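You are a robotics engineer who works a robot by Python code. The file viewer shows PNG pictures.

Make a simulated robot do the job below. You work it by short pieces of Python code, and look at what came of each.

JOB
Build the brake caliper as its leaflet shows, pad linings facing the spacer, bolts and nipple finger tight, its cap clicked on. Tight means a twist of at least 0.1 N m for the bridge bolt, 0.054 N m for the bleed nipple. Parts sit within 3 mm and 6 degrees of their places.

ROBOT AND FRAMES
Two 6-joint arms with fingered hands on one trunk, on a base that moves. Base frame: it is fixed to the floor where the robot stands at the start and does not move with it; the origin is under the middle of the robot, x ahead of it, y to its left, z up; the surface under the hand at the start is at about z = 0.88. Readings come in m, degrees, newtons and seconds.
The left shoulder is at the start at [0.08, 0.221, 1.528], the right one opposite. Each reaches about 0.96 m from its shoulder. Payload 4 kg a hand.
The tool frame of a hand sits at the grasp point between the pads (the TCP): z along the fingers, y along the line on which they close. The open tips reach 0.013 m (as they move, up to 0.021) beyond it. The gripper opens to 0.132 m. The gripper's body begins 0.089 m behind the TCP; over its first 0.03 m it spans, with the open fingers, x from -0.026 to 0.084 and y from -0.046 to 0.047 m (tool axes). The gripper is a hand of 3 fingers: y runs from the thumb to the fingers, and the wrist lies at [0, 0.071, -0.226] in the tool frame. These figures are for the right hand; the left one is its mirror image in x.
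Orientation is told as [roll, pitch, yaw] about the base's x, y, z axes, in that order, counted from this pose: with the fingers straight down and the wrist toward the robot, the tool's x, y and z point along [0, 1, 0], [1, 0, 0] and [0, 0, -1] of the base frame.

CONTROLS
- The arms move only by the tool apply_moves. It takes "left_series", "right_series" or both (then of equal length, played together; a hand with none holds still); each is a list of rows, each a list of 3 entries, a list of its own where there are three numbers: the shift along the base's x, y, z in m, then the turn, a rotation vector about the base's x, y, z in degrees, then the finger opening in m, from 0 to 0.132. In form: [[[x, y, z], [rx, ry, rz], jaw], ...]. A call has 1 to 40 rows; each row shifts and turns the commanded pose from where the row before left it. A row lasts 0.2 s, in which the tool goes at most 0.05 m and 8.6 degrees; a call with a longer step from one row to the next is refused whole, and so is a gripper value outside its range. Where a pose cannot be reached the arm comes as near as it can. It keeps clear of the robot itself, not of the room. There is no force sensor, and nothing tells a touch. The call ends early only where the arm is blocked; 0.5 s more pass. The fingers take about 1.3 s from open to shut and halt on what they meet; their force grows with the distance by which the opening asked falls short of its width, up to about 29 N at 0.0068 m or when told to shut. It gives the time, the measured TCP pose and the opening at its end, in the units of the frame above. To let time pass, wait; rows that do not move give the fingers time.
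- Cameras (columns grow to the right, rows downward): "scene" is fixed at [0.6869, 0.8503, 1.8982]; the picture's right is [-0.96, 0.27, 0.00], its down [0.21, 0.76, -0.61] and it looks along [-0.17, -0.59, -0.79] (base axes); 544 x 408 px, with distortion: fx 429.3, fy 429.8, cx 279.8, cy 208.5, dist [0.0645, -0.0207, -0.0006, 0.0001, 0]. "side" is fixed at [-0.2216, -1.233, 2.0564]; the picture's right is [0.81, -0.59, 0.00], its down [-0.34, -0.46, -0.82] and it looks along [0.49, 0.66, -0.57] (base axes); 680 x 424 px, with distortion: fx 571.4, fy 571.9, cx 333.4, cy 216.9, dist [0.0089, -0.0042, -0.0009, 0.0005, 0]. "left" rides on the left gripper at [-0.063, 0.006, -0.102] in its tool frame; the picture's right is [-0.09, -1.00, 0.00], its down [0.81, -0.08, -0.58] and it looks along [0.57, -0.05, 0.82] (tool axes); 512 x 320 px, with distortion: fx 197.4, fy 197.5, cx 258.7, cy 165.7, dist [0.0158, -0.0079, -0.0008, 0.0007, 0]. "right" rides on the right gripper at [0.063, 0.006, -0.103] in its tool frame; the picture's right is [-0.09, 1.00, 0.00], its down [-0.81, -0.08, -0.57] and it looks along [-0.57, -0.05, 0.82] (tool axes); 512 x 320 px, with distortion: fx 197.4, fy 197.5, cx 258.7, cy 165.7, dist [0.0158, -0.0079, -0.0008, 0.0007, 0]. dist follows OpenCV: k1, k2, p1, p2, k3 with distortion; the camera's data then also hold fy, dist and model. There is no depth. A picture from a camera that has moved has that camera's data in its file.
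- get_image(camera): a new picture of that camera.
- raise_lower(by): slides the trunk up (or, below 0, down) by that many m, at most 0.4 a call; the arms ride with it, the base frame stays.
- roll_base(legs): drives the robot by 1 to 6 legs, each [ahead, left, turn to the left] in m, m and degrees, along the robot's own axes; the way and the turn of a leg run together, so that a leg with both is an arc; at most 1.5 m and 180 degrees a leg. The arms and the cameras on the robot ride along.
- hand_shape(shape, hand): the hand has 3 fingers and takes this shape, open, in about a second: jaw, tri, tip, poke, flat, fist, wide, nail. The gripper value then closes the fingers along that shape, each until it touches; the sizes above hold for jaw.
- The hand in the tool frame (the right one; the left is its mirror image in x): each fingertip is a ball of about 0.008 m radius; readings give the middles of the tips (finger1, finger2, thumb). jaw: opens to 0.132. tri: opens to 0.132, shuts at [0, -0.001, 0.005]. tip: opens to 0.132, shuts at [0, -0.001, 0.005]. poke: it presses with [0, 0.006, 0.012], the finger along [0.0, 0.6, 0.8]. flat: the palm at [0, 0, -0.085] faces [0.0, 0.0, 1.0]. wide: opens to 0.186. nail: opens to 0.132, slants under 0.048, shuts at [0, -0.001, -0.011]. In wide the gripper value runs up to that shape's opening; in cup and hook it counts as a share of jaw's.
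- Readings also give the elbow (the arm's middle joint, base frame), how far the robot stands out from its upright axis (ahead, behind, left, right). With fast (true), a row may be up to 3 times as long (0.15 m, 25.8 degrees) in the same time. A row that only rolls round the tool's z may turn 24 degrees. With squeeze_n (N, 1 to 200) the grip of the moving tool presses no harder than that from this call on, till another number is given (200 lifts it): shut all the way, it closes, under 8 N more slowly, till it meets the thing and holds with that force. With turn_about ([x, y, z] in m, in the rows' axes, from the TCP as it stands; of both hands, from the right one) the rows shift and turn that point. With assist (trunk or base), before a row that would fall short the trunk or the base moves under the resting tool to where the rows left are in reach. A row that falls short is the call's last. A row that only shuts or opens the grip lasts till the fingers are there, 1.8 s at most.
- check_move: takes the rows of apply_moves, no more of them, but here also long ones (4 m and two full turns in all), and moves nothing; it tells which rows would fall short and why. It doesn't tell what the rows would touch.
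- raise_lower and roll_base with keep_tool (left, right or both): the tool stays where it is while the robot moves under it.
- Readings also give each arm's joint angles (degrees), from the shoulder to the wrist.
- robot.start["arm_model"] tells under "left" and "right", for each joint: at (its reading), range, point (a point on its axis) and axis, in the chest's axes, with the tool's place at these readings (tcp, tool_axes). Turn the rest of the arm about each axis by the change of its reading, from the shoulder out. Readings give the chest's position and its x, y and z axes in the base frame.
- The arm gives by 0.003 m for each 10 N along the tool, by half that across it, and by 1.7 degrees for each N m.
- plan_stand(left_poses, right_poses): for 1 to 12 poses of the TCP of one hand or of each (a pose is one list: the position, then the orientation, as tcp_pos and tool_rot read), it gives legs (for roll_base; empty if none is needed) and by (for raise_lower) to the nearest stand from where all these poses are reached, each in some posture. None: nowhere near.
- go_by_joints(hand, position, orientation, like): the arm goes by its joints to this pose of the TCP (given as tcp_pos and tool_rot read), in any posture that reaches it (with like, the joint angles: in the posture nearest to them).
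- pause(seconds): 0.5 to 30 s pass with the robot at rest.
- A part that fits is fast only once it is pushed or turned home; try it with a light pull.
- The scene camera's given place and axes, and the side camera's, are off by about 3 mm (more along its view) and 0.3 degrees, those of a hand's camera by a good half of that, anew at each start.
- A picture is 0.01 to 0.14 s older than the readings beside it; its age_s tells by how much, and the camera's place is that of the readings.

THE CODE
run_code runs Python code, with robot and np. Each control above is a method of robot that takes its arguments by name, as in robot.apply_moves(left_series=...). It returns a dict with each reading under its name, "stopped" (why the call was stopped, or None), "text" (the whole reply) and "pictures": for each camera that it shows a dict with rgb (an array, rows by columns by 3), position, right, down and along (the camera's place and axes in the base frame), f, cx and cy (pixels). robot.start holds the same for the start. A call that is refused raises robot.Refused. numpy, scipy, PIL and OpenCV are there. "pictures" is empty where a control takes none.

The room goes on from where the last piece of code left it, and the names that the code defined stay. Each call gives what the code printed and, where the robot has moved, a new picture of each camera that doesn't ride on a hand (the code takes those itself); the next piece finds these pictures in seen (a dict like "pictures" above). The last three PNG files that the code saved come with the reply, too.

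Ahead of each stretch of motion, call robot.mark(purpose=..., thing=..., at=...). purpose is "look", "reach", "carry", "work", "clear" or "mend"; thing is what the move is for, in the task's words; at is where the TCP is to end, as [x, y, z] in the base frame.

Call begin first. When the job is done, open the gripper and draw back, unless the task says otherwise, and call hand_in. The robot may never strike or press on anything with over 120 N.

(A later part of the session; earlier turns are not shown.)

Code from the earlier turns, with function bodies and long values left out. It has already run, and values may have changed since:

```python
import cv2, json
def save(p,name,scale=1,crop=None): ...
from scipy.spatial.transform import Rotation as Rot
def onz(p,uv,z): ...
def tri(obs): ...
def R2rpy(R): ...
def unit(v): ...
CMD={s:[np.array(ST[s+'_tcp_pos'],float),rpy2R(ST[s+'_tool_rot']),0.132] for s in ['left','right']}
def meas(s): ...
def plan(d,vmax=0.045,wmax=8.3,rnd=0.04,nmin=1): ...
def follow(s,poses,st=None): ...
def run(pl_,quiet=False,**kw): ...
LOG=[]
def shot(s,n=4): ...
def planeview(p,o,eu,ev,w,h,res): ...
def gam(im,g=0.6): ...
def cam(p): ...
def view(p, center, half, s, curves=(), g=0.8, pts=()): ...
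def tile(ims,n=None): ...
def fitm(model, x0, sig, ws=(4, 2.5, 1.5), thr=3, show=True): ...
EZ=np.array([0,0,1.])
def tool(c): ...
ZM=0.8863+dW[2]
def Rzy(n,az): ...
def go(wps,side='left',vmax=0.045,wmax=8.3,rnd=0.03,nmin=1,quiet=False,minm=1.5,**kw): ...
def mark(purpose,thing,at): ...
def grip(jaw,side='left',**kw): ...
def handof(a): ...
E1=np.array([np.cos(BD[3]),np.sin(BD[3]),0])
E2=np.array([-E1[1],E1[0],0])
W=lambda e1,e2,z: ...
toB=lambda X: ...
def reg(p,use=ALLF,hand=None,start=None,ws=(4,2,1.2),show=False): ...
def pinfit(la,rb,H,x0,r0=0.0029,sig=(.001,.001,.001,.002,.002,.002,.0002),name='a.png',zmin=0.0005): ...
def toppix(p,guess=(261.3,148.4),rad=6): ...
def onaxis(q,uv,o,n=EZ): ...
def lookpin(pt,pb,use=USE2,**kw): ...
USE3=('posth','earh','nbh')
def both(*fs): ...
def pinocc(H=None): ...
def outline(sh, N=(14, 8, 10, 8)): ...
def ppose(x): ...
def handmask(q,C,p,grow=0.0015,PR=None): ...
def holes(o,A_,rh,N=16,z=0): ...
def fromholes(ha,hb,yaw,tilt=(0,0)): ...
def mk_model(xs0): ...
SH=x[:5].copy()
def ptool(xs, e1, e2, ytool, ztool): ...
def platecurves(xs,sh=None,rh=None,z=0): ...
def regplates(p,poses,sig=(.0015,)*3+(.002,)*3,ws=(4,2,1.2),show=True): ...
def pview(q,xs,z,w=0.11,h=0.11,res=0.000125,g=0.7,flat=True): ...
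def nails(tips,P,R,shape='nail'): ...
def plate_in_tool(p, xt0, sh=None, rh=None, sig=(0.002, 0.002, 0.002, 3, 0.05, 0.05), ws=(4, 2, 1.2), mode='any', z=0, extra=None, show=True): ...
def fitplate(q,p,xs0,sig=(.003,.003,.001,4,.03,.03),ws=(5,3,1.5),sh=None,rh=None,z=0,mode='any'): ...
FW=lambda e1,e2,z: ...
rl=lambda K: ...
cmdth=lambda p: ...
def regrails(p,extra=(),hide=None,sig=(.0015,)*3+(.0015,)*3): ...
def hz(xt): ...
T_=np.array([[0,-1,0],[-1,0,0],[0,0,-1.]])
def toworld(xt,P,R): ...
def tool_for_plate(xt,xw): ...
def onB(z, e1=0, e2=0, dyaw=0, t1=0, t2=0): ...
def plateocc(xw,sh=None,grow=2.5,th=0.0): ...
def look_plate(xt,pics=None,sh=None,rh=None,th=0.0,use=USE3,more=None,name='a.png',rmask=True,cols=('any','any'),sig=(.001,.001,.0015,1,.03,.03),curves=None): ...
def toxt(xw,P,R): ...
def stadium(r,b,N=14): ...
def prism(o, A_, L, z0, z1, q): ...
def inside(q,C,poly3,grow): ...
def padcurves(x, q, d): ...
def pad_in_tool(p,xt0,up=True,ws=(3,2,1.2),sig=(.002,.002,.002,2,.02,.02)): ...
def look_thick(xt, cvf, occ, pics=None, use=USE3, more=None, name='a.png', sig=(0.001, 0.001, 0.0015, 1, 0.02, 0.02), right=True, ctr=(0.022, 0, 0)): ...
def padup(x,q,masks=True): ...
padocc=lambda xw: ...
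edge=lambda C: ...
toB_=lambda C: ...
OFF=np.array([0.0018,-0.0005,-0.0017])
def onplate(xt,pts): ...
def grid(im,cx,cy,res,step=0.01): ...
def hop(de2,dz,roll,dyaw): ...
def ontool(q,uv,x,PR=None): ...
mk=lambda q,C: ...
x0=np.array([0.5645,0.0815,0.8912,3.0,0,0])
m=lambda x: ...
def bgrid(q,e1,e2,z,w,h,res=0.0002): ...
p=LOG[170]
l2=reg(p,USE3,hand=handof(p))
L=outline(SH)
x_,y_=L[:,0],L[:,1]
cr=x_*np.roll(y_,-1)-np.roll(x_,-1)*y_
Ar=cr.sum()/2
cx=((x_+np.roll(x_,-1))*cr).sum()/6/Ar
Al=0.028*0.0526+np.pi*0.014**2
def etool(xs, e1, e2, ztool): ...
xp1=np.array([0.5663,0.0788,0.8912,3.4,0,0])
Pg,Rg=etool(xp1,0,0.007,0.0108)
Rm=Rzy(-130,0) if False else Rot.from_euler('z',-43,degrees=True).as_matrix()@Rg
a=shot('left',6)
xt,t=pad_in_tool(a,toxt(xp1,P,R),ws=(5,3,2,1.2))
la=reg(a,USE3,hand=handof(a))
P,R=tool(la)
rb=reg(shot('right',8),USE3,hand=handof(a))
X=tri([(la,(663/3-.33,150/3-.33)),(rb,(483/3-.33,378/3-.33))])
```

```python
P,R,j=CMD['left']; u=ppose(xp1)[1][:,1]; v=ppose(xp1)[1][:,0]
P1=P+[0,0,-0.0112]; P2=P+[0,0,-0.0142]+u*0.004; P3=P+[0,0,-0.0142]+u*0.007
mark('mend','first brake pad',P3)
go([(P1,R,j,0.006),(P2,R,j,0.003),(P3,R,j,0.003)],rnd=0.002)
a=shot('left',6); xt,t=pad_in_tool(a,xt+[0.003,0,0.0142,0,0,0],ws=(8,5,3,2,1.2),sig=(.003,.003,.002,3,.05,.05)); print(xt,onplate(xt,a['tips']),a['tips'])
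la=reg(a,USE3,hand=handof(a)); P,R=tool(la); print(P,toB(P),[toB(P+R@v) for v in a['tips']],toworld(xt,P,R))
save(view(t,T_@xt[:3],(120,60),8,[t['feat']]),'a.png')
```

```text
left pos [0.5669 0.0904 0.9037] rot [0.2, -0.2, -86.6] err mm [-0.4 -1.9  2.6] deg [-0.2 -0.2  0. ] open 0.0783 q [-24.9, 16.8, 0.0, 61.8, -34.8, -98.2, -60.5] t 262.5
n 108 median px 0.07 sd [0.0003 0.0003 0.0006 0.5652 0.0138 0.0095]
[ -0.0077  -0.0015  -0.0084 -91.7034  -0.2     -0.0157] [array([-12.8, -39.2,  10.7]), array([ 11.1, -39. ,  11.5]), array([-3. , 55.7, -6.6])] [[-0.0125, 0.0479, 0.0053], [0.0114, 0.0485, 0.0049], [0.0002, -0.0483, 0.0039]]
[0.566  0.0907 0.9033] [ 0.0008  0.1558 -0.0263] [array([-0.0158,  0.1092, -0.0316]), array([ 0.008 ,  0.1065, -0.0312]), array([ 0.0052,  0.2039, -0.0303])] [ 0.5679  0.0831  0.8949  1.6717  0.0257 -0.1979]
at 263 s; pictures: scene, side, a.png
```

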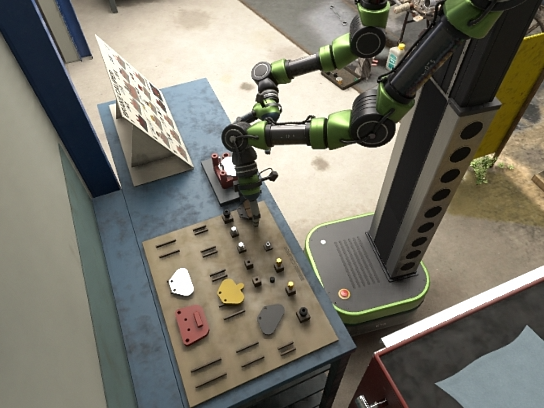

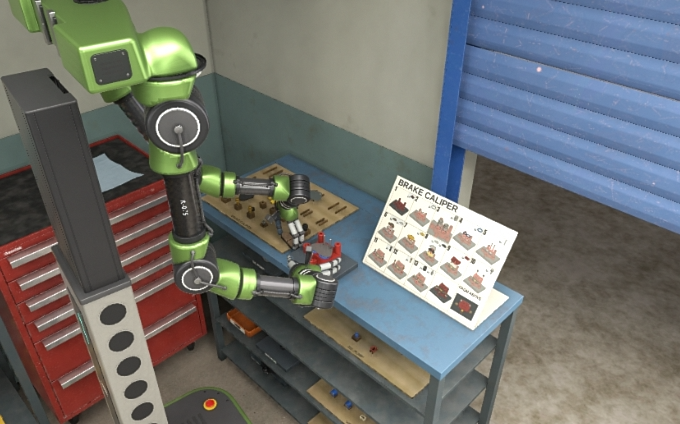

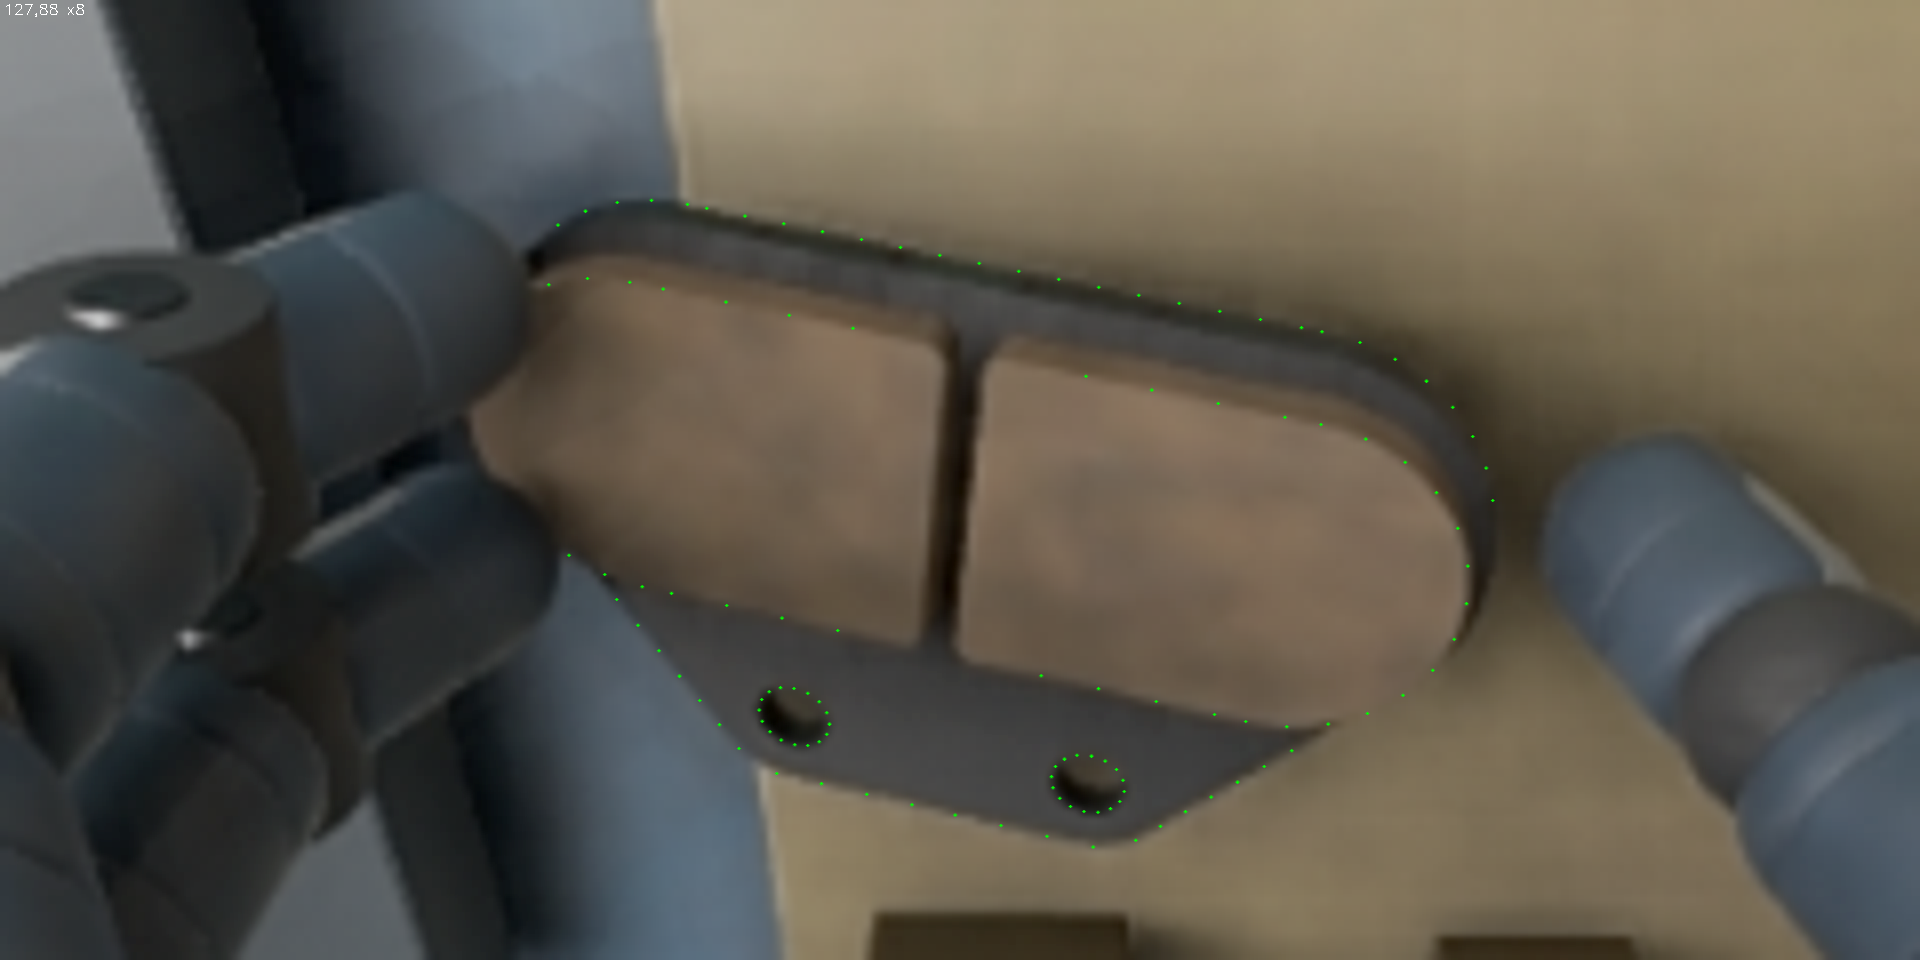

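```python
def tipmove(df,dt,op,**kw):
    # shift of the fingertips' middle and of the thumb tip, each as (along u, up), with the new opening
    P,R,j=CMD['left']; f=P+R@[0,j/2+0.0085,0.005]; th=P+R@[0,-j/2-0.0085,0.004]
    f2=f+u*df[0]+EZ*df[1]; t2=th+u*dt[0]+EZ*dt[1]; d1=unit(th-f); d2=unit(t2-f2)
    dR=Rot.from_rotvec(unit(np.cross(d1,d2))*np.arccos(np.clip(d1@d2,-1,1))).as_matrix(); R2=dR@R
    P2=(f2+t2)/2-R2@[0,0,0.0045]; print('distance',np.linalg.norm(t2-f2)-0.017,'asked',op)
    Rm=Rot.from_rotvec(Rot.from_matrix(dR).as_rotvec()/2).as_matrix()@R
    run({'left':[[(P+P2)/2,Rm,op],[P2,R2,op]]},**kw)
def padnow(xt,dx=(0,0,0,0,0,0),half=(120,60),s=8,up=True):
    a=shot('left',6); xt,t=pad_in_tool(a,xt+np.array(dx),up=up,ws=(8,5,3,2,1.2),sig=(.003,.003,.003,3,.06,.06)); print(xt,onplate(xt,a['tips']),a['tips'])
    save(view(t,T_@xt[:3],half,s,[t['feat']]),'a.png'); return xt,a
tipmove((0.0044,0),(-0.0025,0.0045),0.0722)
xt,a=padnow(xt,(0.002,0,0,0,-0.02,0))
la=reg(a,USE3,hand=handof(a)); P,R=tool(la); print(P,toB(P),[toB(P+R@v) for v in a['tips']],toworld(xt,P,R))
```

```text
distance 0.07226959168720333 asked 0.0722
left pos [0.5657 0.0939 0.9043] rot [0.1, 2.6, -86.6] err mm [-1.5  0.9  1. ] deg [-0.3 -0.1 -0. ] open 0.0718 q [-25.8, 17.7, 0.0, 60.1, -36.8, -99.6, -59.9] t 263.6
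n 108 median px 0.10 sd [0.0005 0.0003 0.0005 0.7667 0.0221 0.0097]
[ -0.0004  -0.0032  -0.0141 -94.7819   0.047    0.0045] [array([-11.6, -43.5,   7.1]), array([ 12.8, -43.4,   7.1]), array([-7.8, 45. , 12. ])] [[-0.0121, 0.0424, 0.0051], [0.0122, 0.0443, 0.0049], [-0.0009, -0.0456, 0.0043]]
[0.5652 0.0939 0.9046] [ 0.0005  0.1591 -0.025 ] [array([-0.0152,  0.1182, -0.0323]), array([ 0.0088,  0.1142, -0.0322]), array([ 0.0037,  0.2047, -0.027 ])] [ 0.5683  0.0944  0.8905 -1.4481 -0.0036 -0.0044]
at 264 s; pictures: scene, side, a.png
```

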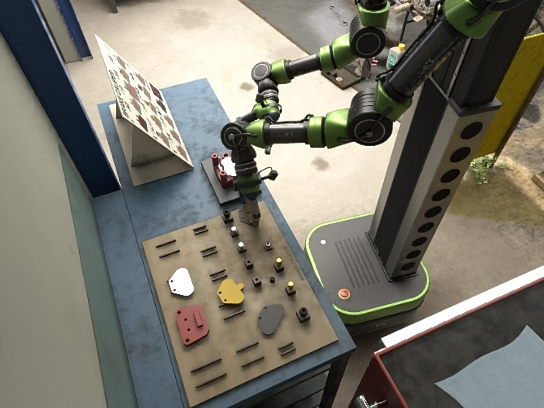

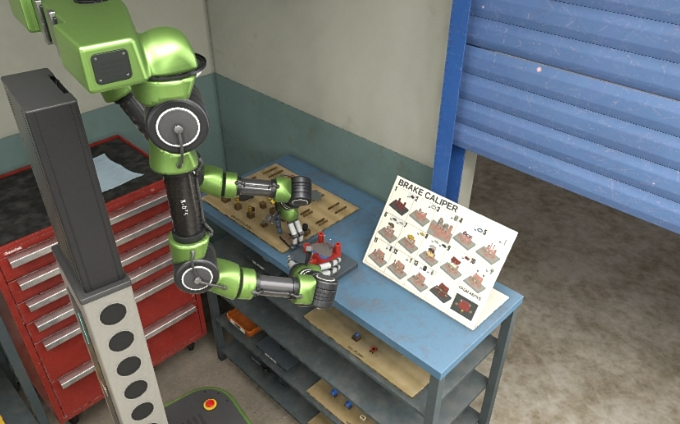

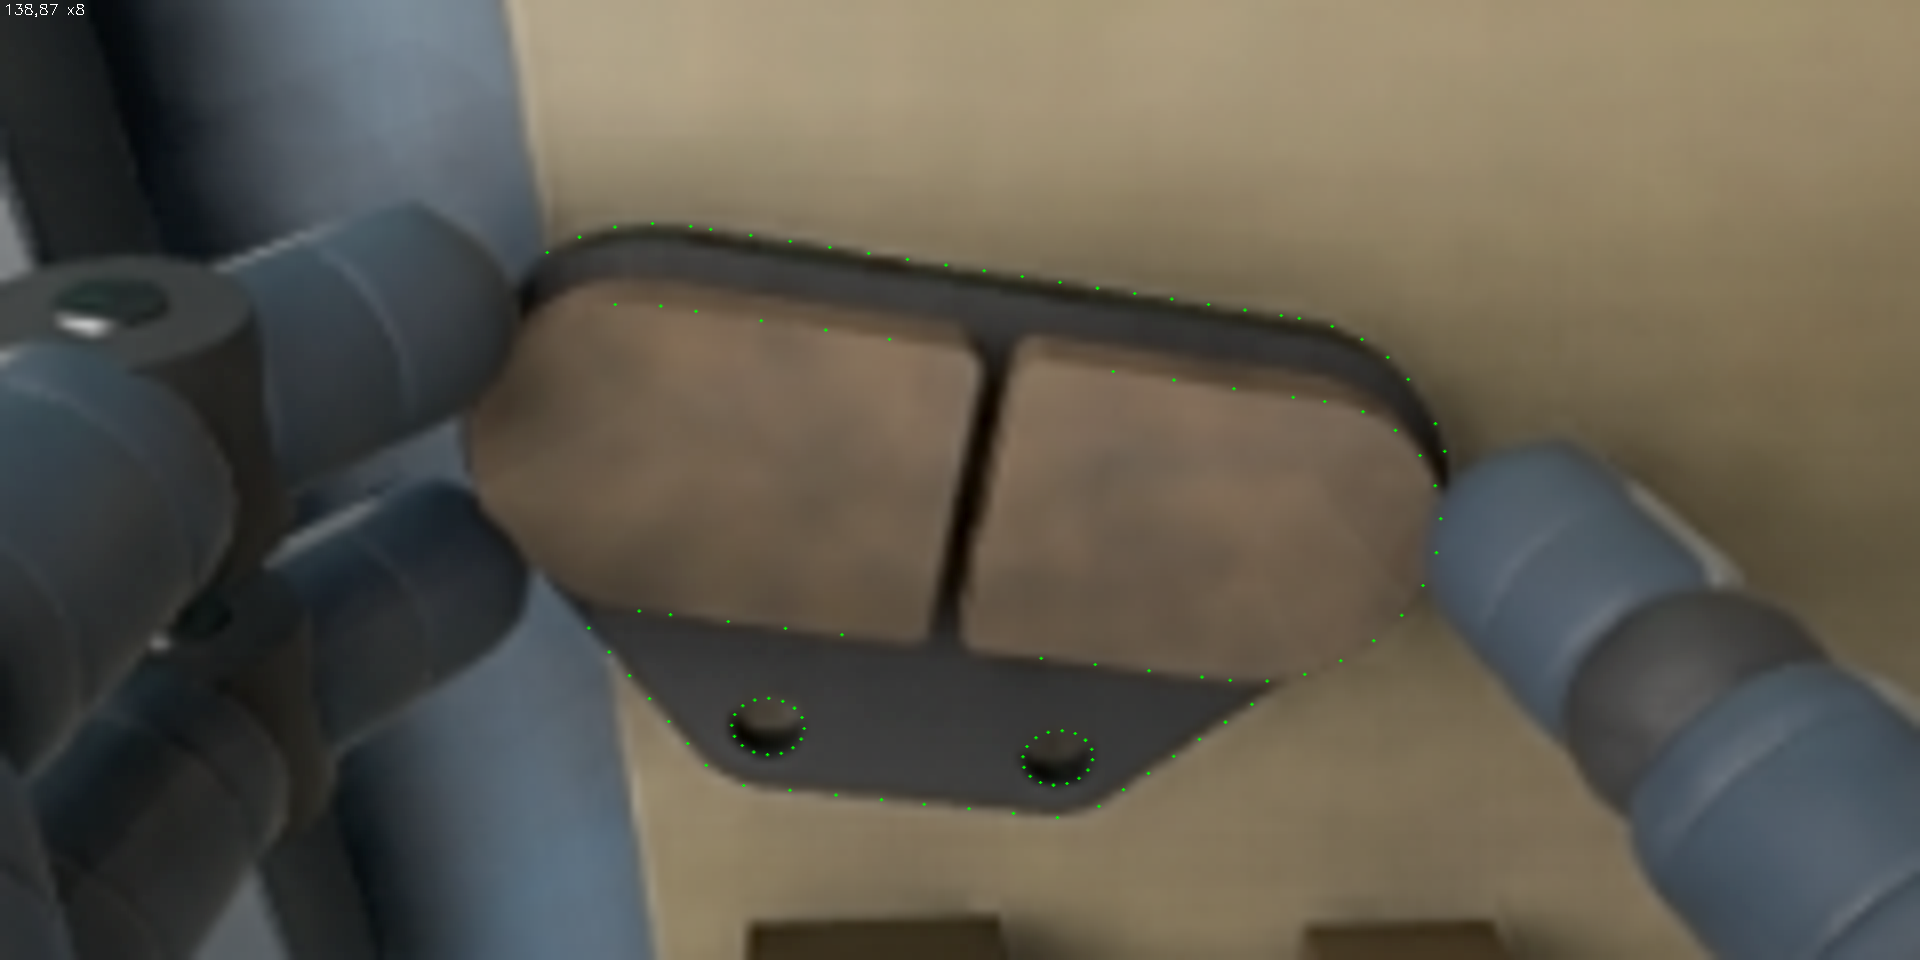

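```python
xp1=np.array([0.5683,0.0944,0.8912,-1.45,0,0]); d=CMD['left'][0]-P; print('cmd-true',d)
Pg,Rg=etool(xp1,0,0.002,0.0106); print(Pg,R2rpy(Rg))
mark('mend','first brake pad',Pg)
P0,R0_,j=CMD['left']
run({'left':[[P0,R0_,0.084]]},quiet=True)
go([(Pg+[d[0],d[1],-0.002],Rg,0.084,0.004)],wmax=4)
P,R=meas('left'); xt,a=padnow(toxt(xp1,P,R))
la=reg(a,USE3,hand=handof(a)); P,R=tool(la); print(P,toB(P),[((P+R@v)[2]-0.8912).round(4) for v in a['tips']],toworld(xt,P,R))
```

```text
cmd-true [ 0.002  -0.0009 -0.0013]
[0.5684 0.0964 0.9018] [  0.     0.   -91.45]
left pos [0.5704 0.0963 0.9017] rot [0.0, 0.1, -91.1] err mm [0.  0.8 1.9] deg [ 0.1 -0.   0.3] open 0.0835 q [-24.6, 16.3, 0.0, 62.1, -36.5, -95.6, -64.4] t 265.0
n 123 median px 0.12 sd [0.0003 0.0002 0.0004 0.5158 0.015  0.0078]
[ -0.0021   0.0006  -0.0108 -90.4769   0.0075   0.0014] [array([-10.5, -48.4,   6. ]), array([ 13.6, -48.1,   6.2]), array([ 0.3, 53.8,  7.4])] [[-0.0115, 0.0503, 0.0044], [0.0126, 0.0502, 0.0042], [0.0001, -0.0518, 0.0038]]
[0.5695 0.0964 0.9012] [ 0.0051  0.161  -0.0284] [np.float64(0.0054), np.float64(0.0055), np.float64(0.0065)] [ 0.5688  0.0944  0.8904 -1.6922  0.0001  0.0025]
at 265 s; pictures: scene, side, a.png
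```

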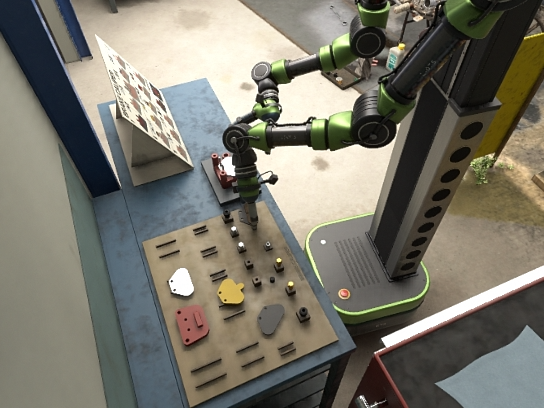

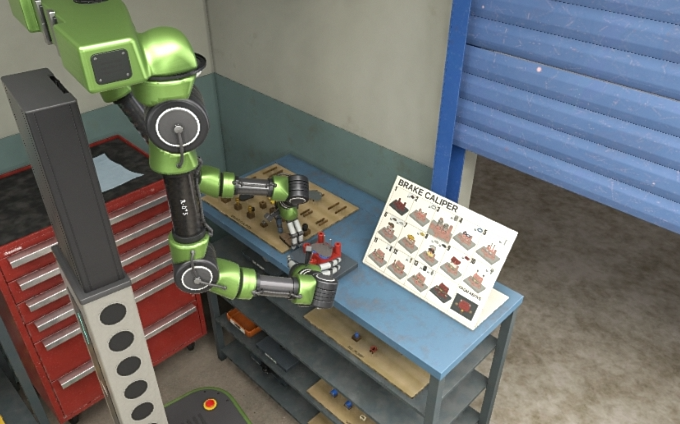

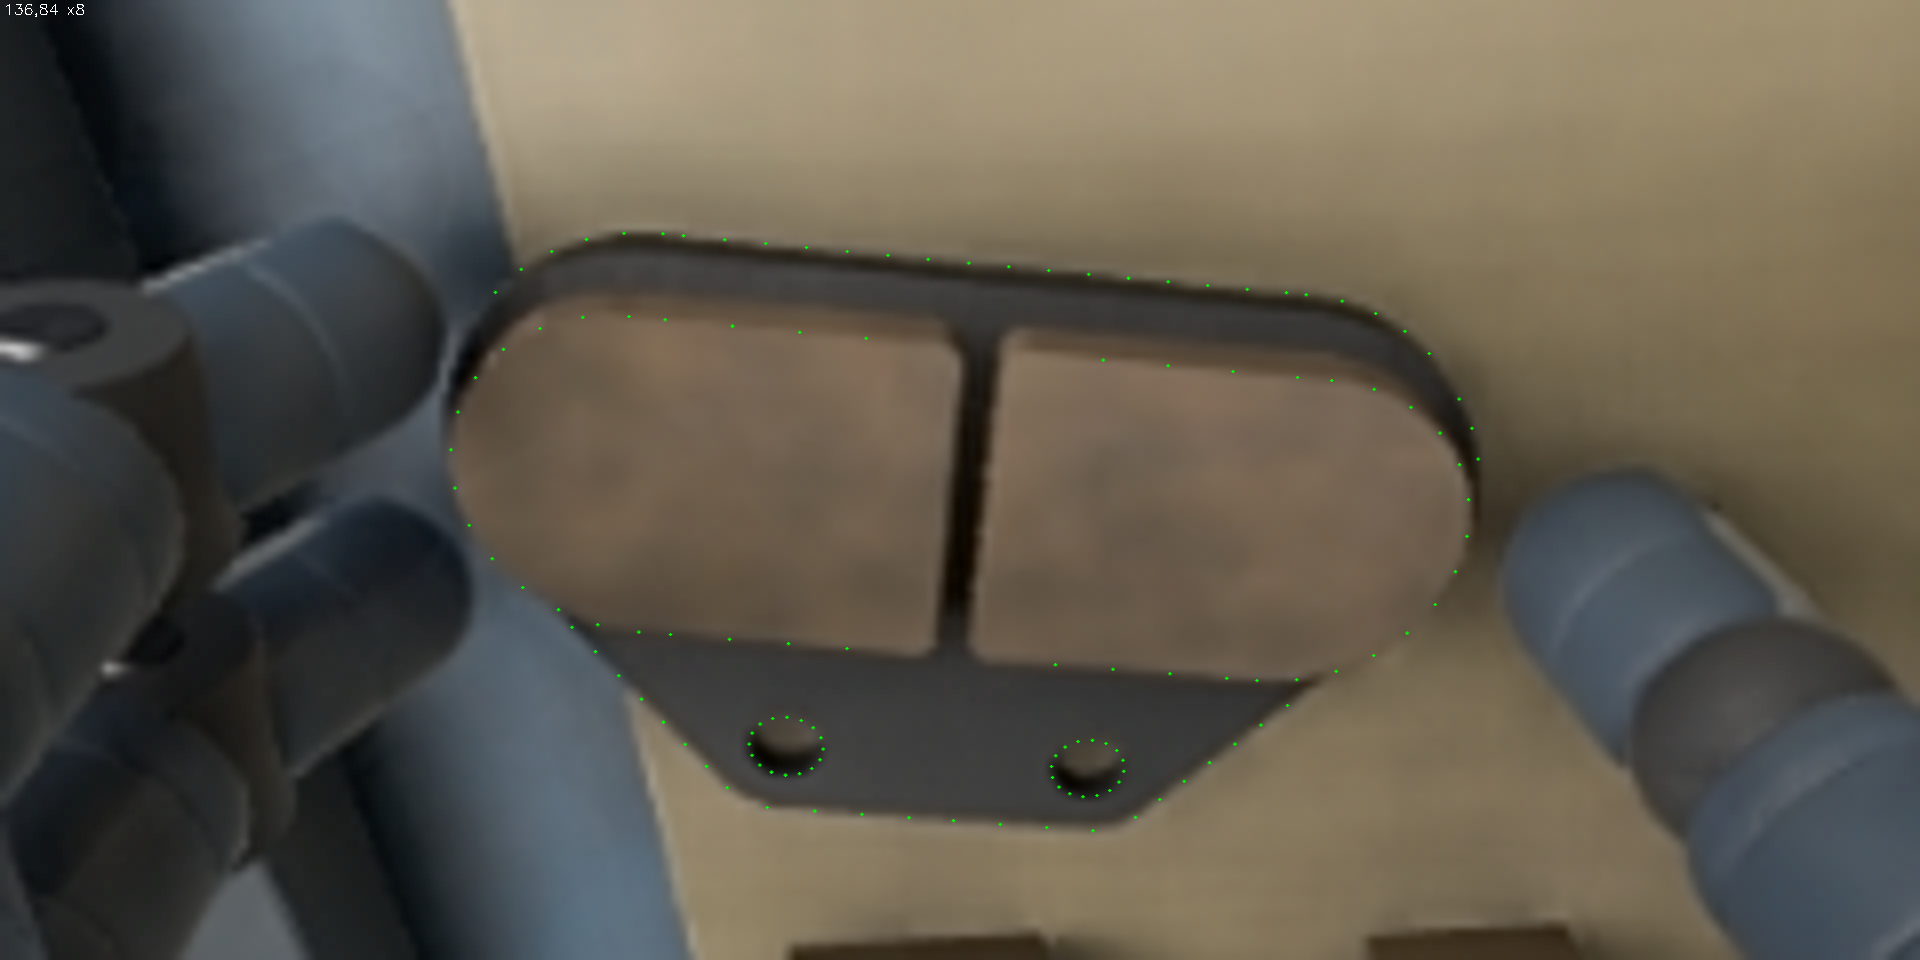

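```python
grip(0.0,squeeze_n=8)
xt,a=padnow(xt)
la=reg(a,USE3,hand=handof(a)); P,R=tool(la); xw=toworld(xt,P,R); print(P,toB(P),[((P+R@v)[2]-0.8912).round(4) for v in a['tips']],xw,toB(xw[:3]))
```

```text
opening 0.0704 [[-0.0122, 0.044, 0.0043], [0.0126, 0.0437, 0.0046], [0.0001, -0.044, 0.0039]] [0.5704, 0.0963, 0.9018] t 266.4
n 105 median px 0.08 sd [0.0004 0.0003 0.0005 0.7123 0.0201 0.0096]
[ -0.002    0.0005  -0.011  -90.4002   0.0044   0.0014] [array([-11.4, -42.1,   6.5]), array([ 13.4, -41.6,   6.2]), array([ 0.3, 46. ,  7.3])] [[-0.0122, 0.044, 0.0043], [0.0126, 0.0437, 0.0046], [0.0001, -0.044, 0.0039]]
[0.5696 0.0961 0.9013] [ 0.0052  0.1606 -0.0283] [np.float64(0.0056), np.float64(0.0053), np.float64(0.0063)] [ 0.5691  0.0941  0.8903 -1.6424 -0.001   0.0011] [ 0.0044  0.1587 -0.0393]
at 266 s; pictures: scene, side, a.png
```

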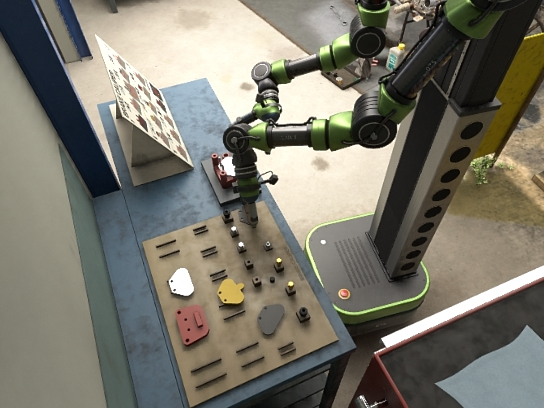

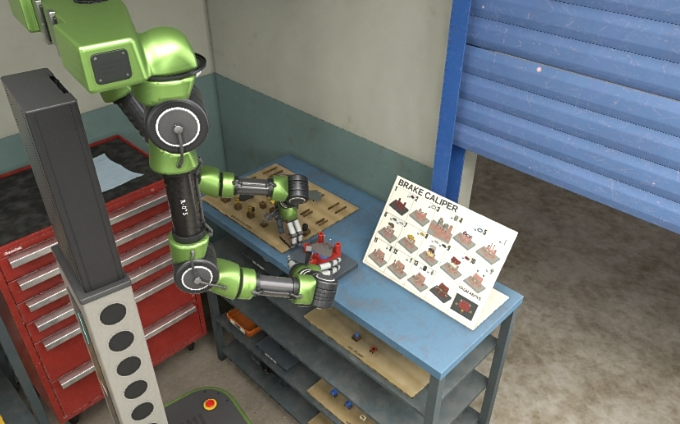

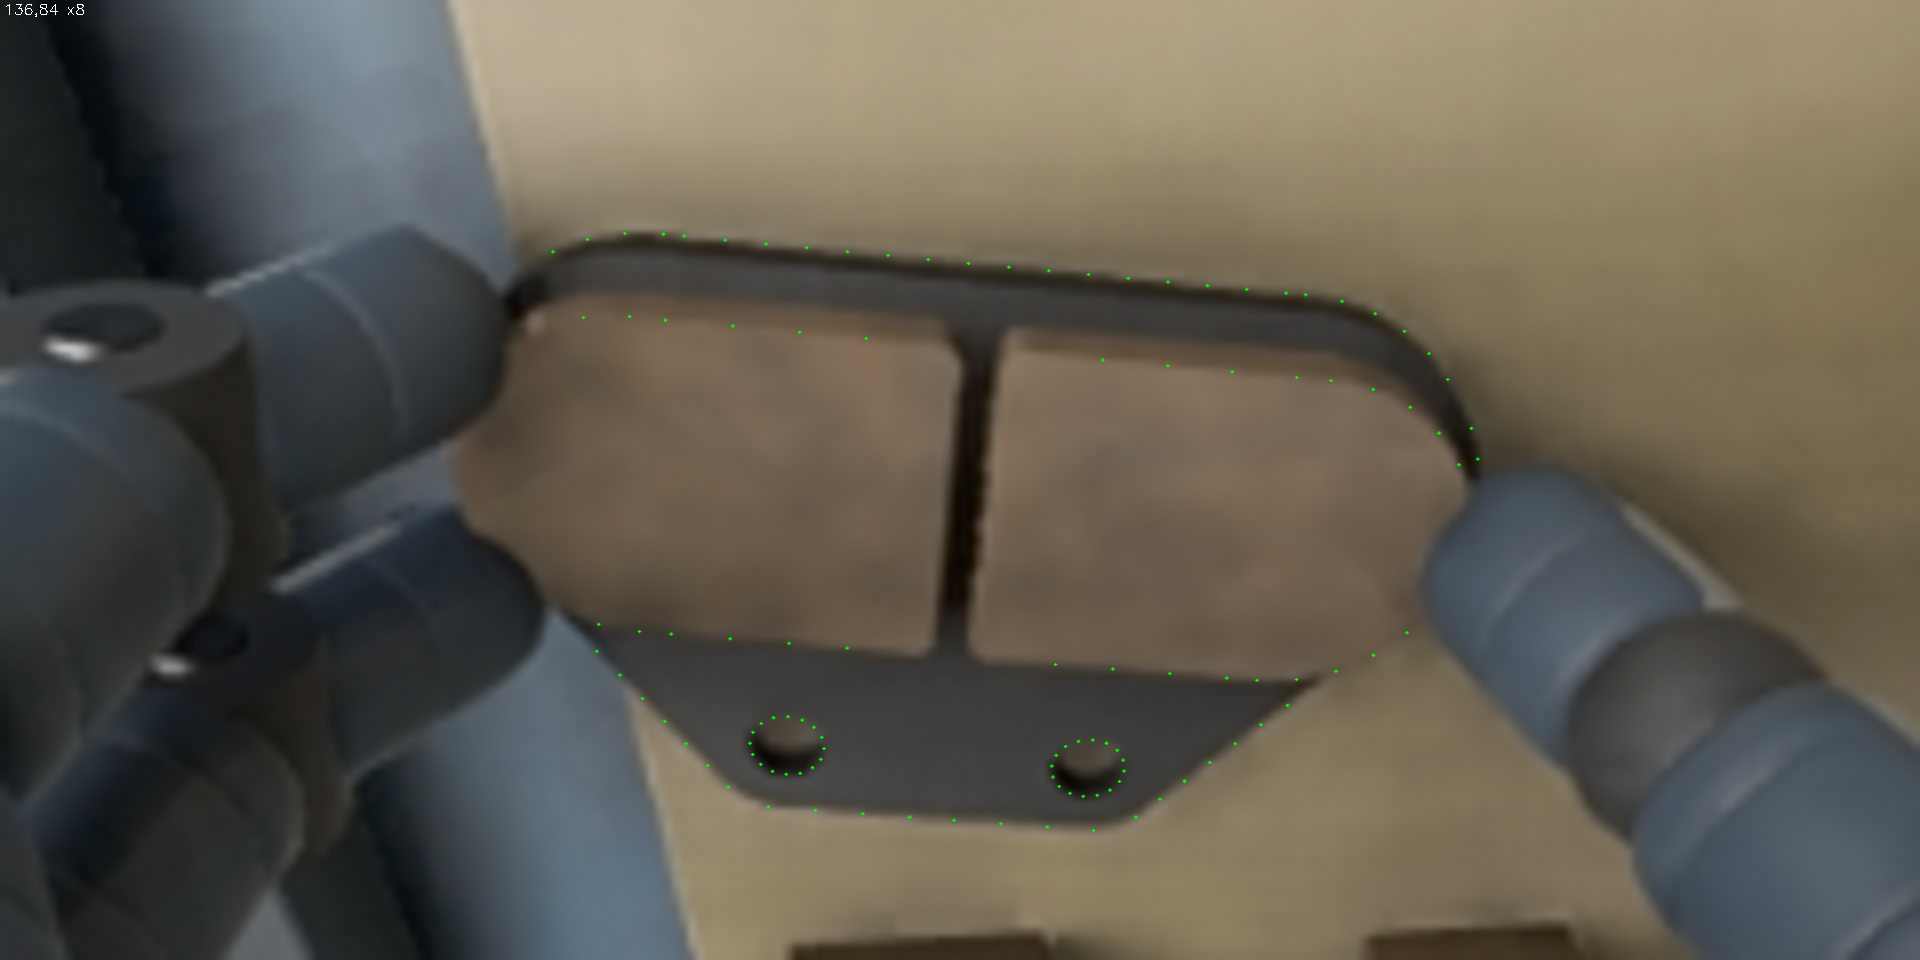

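```python
P,R,j=CMD['left']; o=np.array([0.5691,0.0941,0.8912])
def hop(e1,e2,dz,roll,dyaw):
    dR=Rot.from_rotvec(-roll*E1,degrees=True).as_matrix()@Rot.from_euler('z',dyaw,degrees=True).as_matrix()
    return W(e1,e2,0)*[1,1,0]+EZ*(o[2]+dz)+dR@(P-o),dR@R
ws_=[hop(-0.002,0.157,0.009,10.5,2),hop(-0.038,0.144,0.009,10.5,9),hop(-0.039,0.119,0.009,10.5,10),hop(-0.039,0.119,0.0066,9,10)]
wps=[(*ws_[0],0.0,0.007),(*ws_[1],0.0,0.018),(*ws_[2],0.0,0.015),(*ws_[3],0.0,0.005)]
pp=plan({'left':wps},wmax=6,rnd=0.008); print(len(pp['left']),follow('left',pp['left'])[0])
for p_ in pp['left']: print((toB(p_[0]+p_[1]@(R.T@(o-P)))*1e3).round(1),np.round(R2rpy(p_[1]),1))
mark('mend','first brake pad',ws_[3][0])
run(pp)
xt0=xt.copy(); xt,a=padnow(xt); save(view(shot('right',6),(185,115),(70,50),10),'b.png')
```

```text
9 14.88787508778745
[  3.4 158.5 -37. ] [  0.2  -1.6 -91.1]
[  1.3 157.9 -34.1] [  0.7  -5.1 -90.5]
[ -3.4 156.4 -30.3] [  1.2  -9.3 -89.4]
[-15.9 152.  -29.4] [  0.9 -10.5 -86.8]
[-30.5 146.7 -29.4] [  0.4 -10.5 -84. ]
[-38.3 136.  -29.4] [  0.1 -10.5 -82.1]
[-38.8 123.7 -29.5] [  0.  -10.5 -81.6]
[-39.  119.1 -30.3] [ -0.  -10.  -81.5]
[-39.  119.  -31.8] [ -0.   -9.  -81.4]
left pos [0.5313 0.0526 0.9091] rot [0.1, -9.1, -81.2] err mm [-1.4  1.2  3. ] deg [-0.1 -0.1  0.3] open 0.0702 q [-27.1, 11.1, 0.0, 72.0, -25.3, -101.1, -55.1] t 268.6
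n 109 median px 0.09 sd [0.0004 0.0003 0.0005 0.7251 0.0207 0.0095]
[ -0.0017   0.0006  -0.0108 -90.3219   0.0102   0.0014] [array([-11. , -42.6,   5. ]), array([ 12.7, -40.7,   5.7]), array([ 0.5, 45.7,  7.4])] [[-0.0119, 0.0442, 0.0054], [0.0118, 0.0425, 0.0047], [0.0001, -0.044, 0.0039]]
at 269 s; pictures: scene, side, a.png, b.png
```

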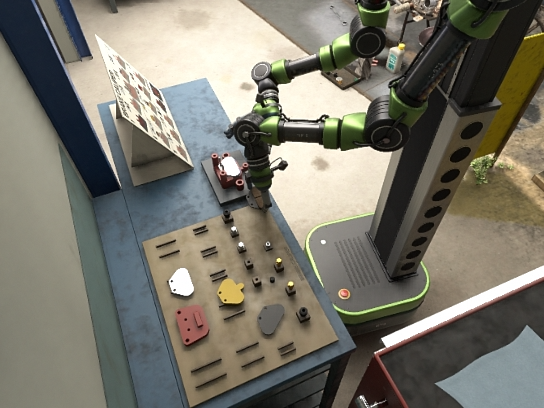

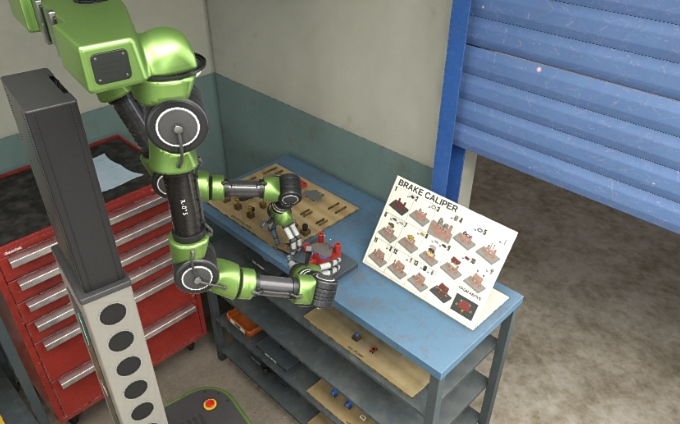

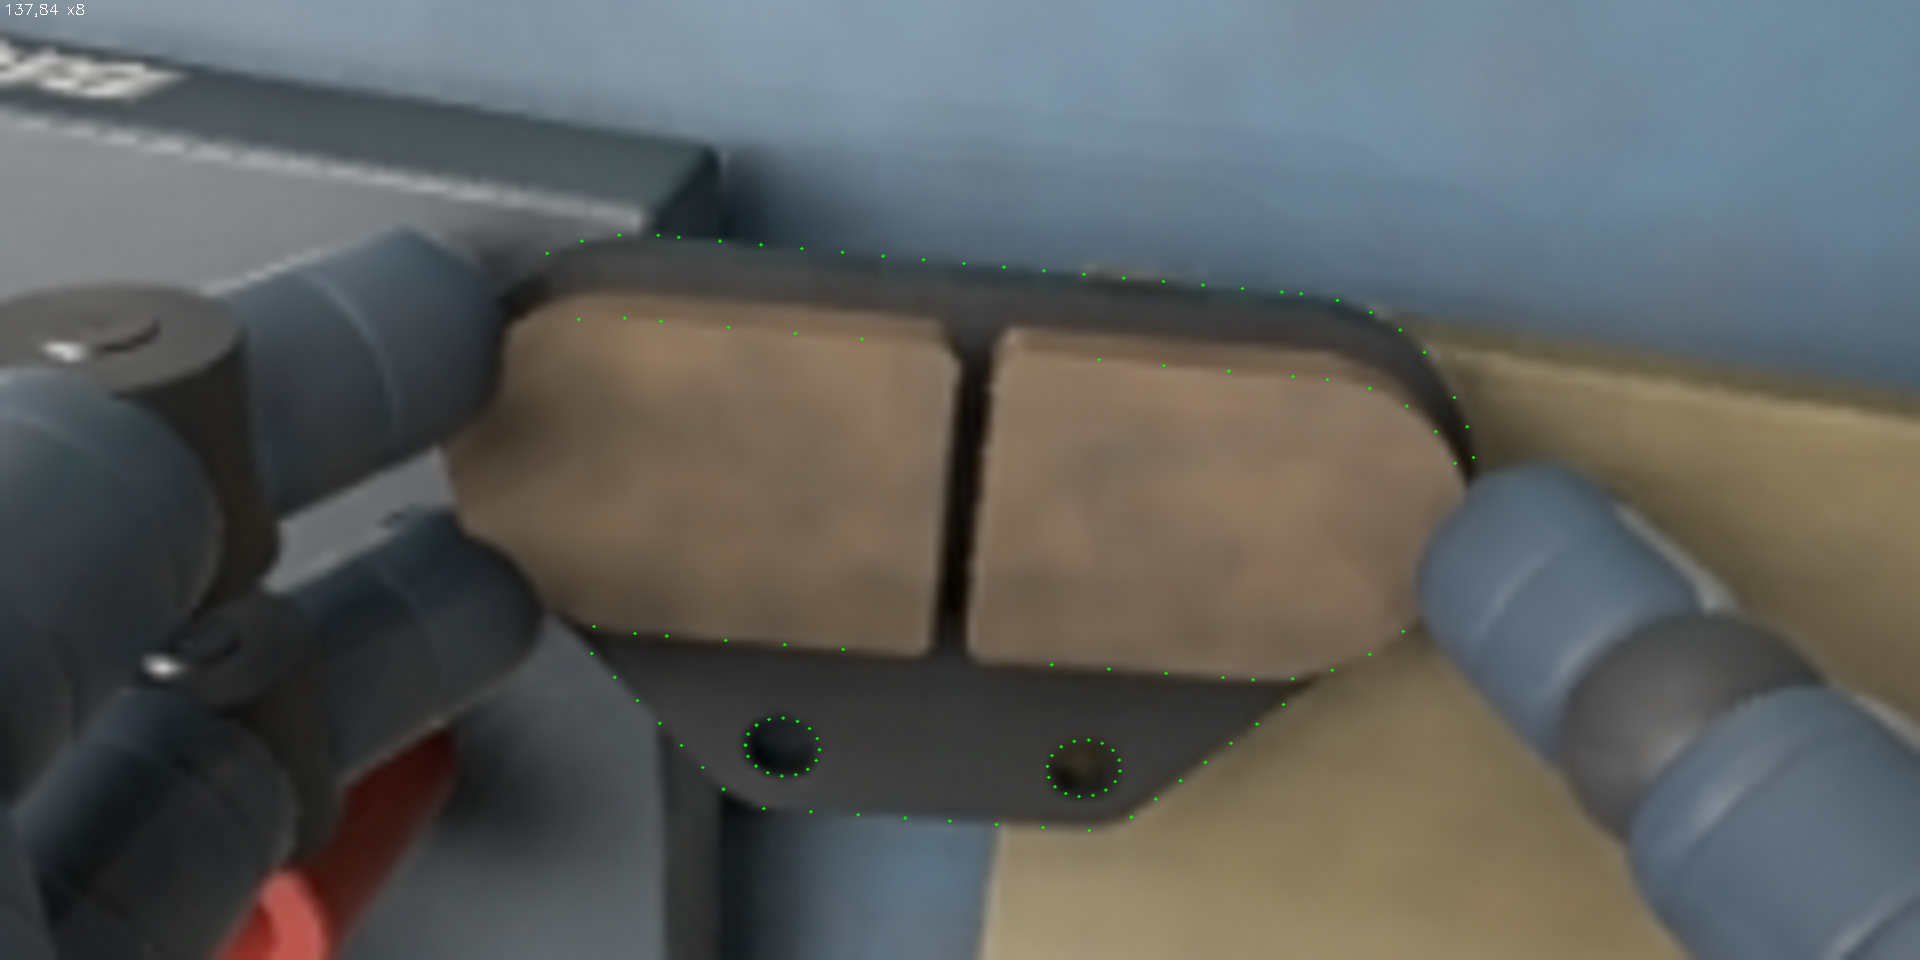

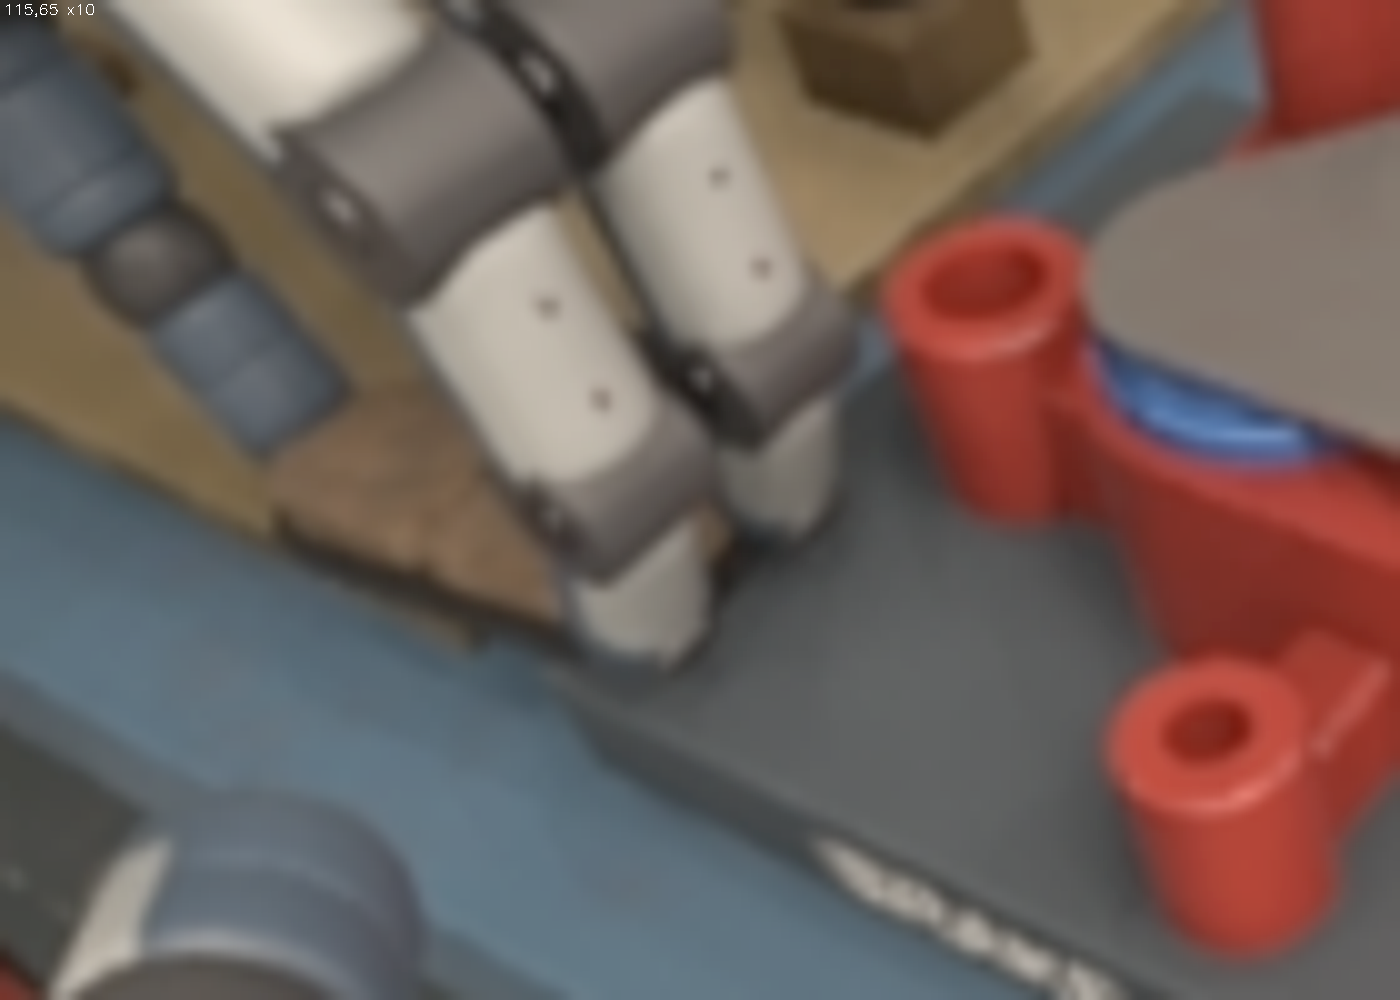

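```python
la=reg(a,USE3,hand=handof(a)); P,R=tool(la); xw=toworld(xt,P,R); o,A_=ppose(xw); print(xw,toB(xw[:3]),'end bottom over mat',(o+A_@[0,0.0423,-0.0036])[2]-ZM,'at plate edge',(o+A_@[0,-0.0255,-0.0036])[2])
xp1=xw.copy()
Pg,Rg=ptool(xp1,0.0096,0,0,0.0038); n=A_[:,2]
P,R,j=CMD['left']
wps=[(P+n*0.016,R,0.08,0.012),(Pg+OFF+n*0.024,Rg,0.066),(Pg+OFF+n*0.012,Rg,0.066,0.008)]
mark('mend','first brake pad',Pg+n*0.012)
grip(0.08)
go(wps,rnd=0.008)
P,R=meas('left'); xt,a=padnow(toxt(xp1,P,R),half=(90,65))
la=reg(a,USE3,hand=handof(a)); P,R=tool(la); xw=toworld(xt,P,R); print(xw,toB(xw[:3]))
```

```text
[ 0.5314  0.0495  0.8983  8.2334 -0.028   0.1686] [-0.0393  0.1201 -0.0313] end bottom over mat 0.0002820467442368191 at plate edge 0.8990635245556843
opening 0.078 [[-0.0121, 0.0478, 0.005], [0.012, 0.0481, 0.0051], [-0.0001, -0.0489, 0.0042]] [0.5329, 0.051, 0.9095] t 270.0
left pos [0.542  0.0533 0.9138] rot [9.5, 0.0, -171.6] err mm [-0.3  0.3  1.6] deg [0.2 0.2 0.2] open 0.0664 q [-23.2, -3.2, 0.0, 87.8, -18.3, -46.8, -136.8] t 273.4
n 131 median px 0.19 sd [0.0001 0.0002 0.0005 0.2345 0.0132 0.0111]
[-0.0102 -0.0025 -0.0156  0.2125 -0.0159  0.0166] [array([-30.9,  14. ,  12. ]), array([-31. ,  -9.2,  10.9]), array([52.7,  1.8, 10.7])] [[-0.0116, 0.0414, 0.0043], [0.0117, 0.0414, 0.0051], [0.0004, -0.0423, 0.0041]]
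[ 0.5311  0.0478  0.8979  8.7294 -0.0404  0.1848] [-0.0399  0.1185 -0.0317]
at 273 s; pictures: scene, side, a.png
```

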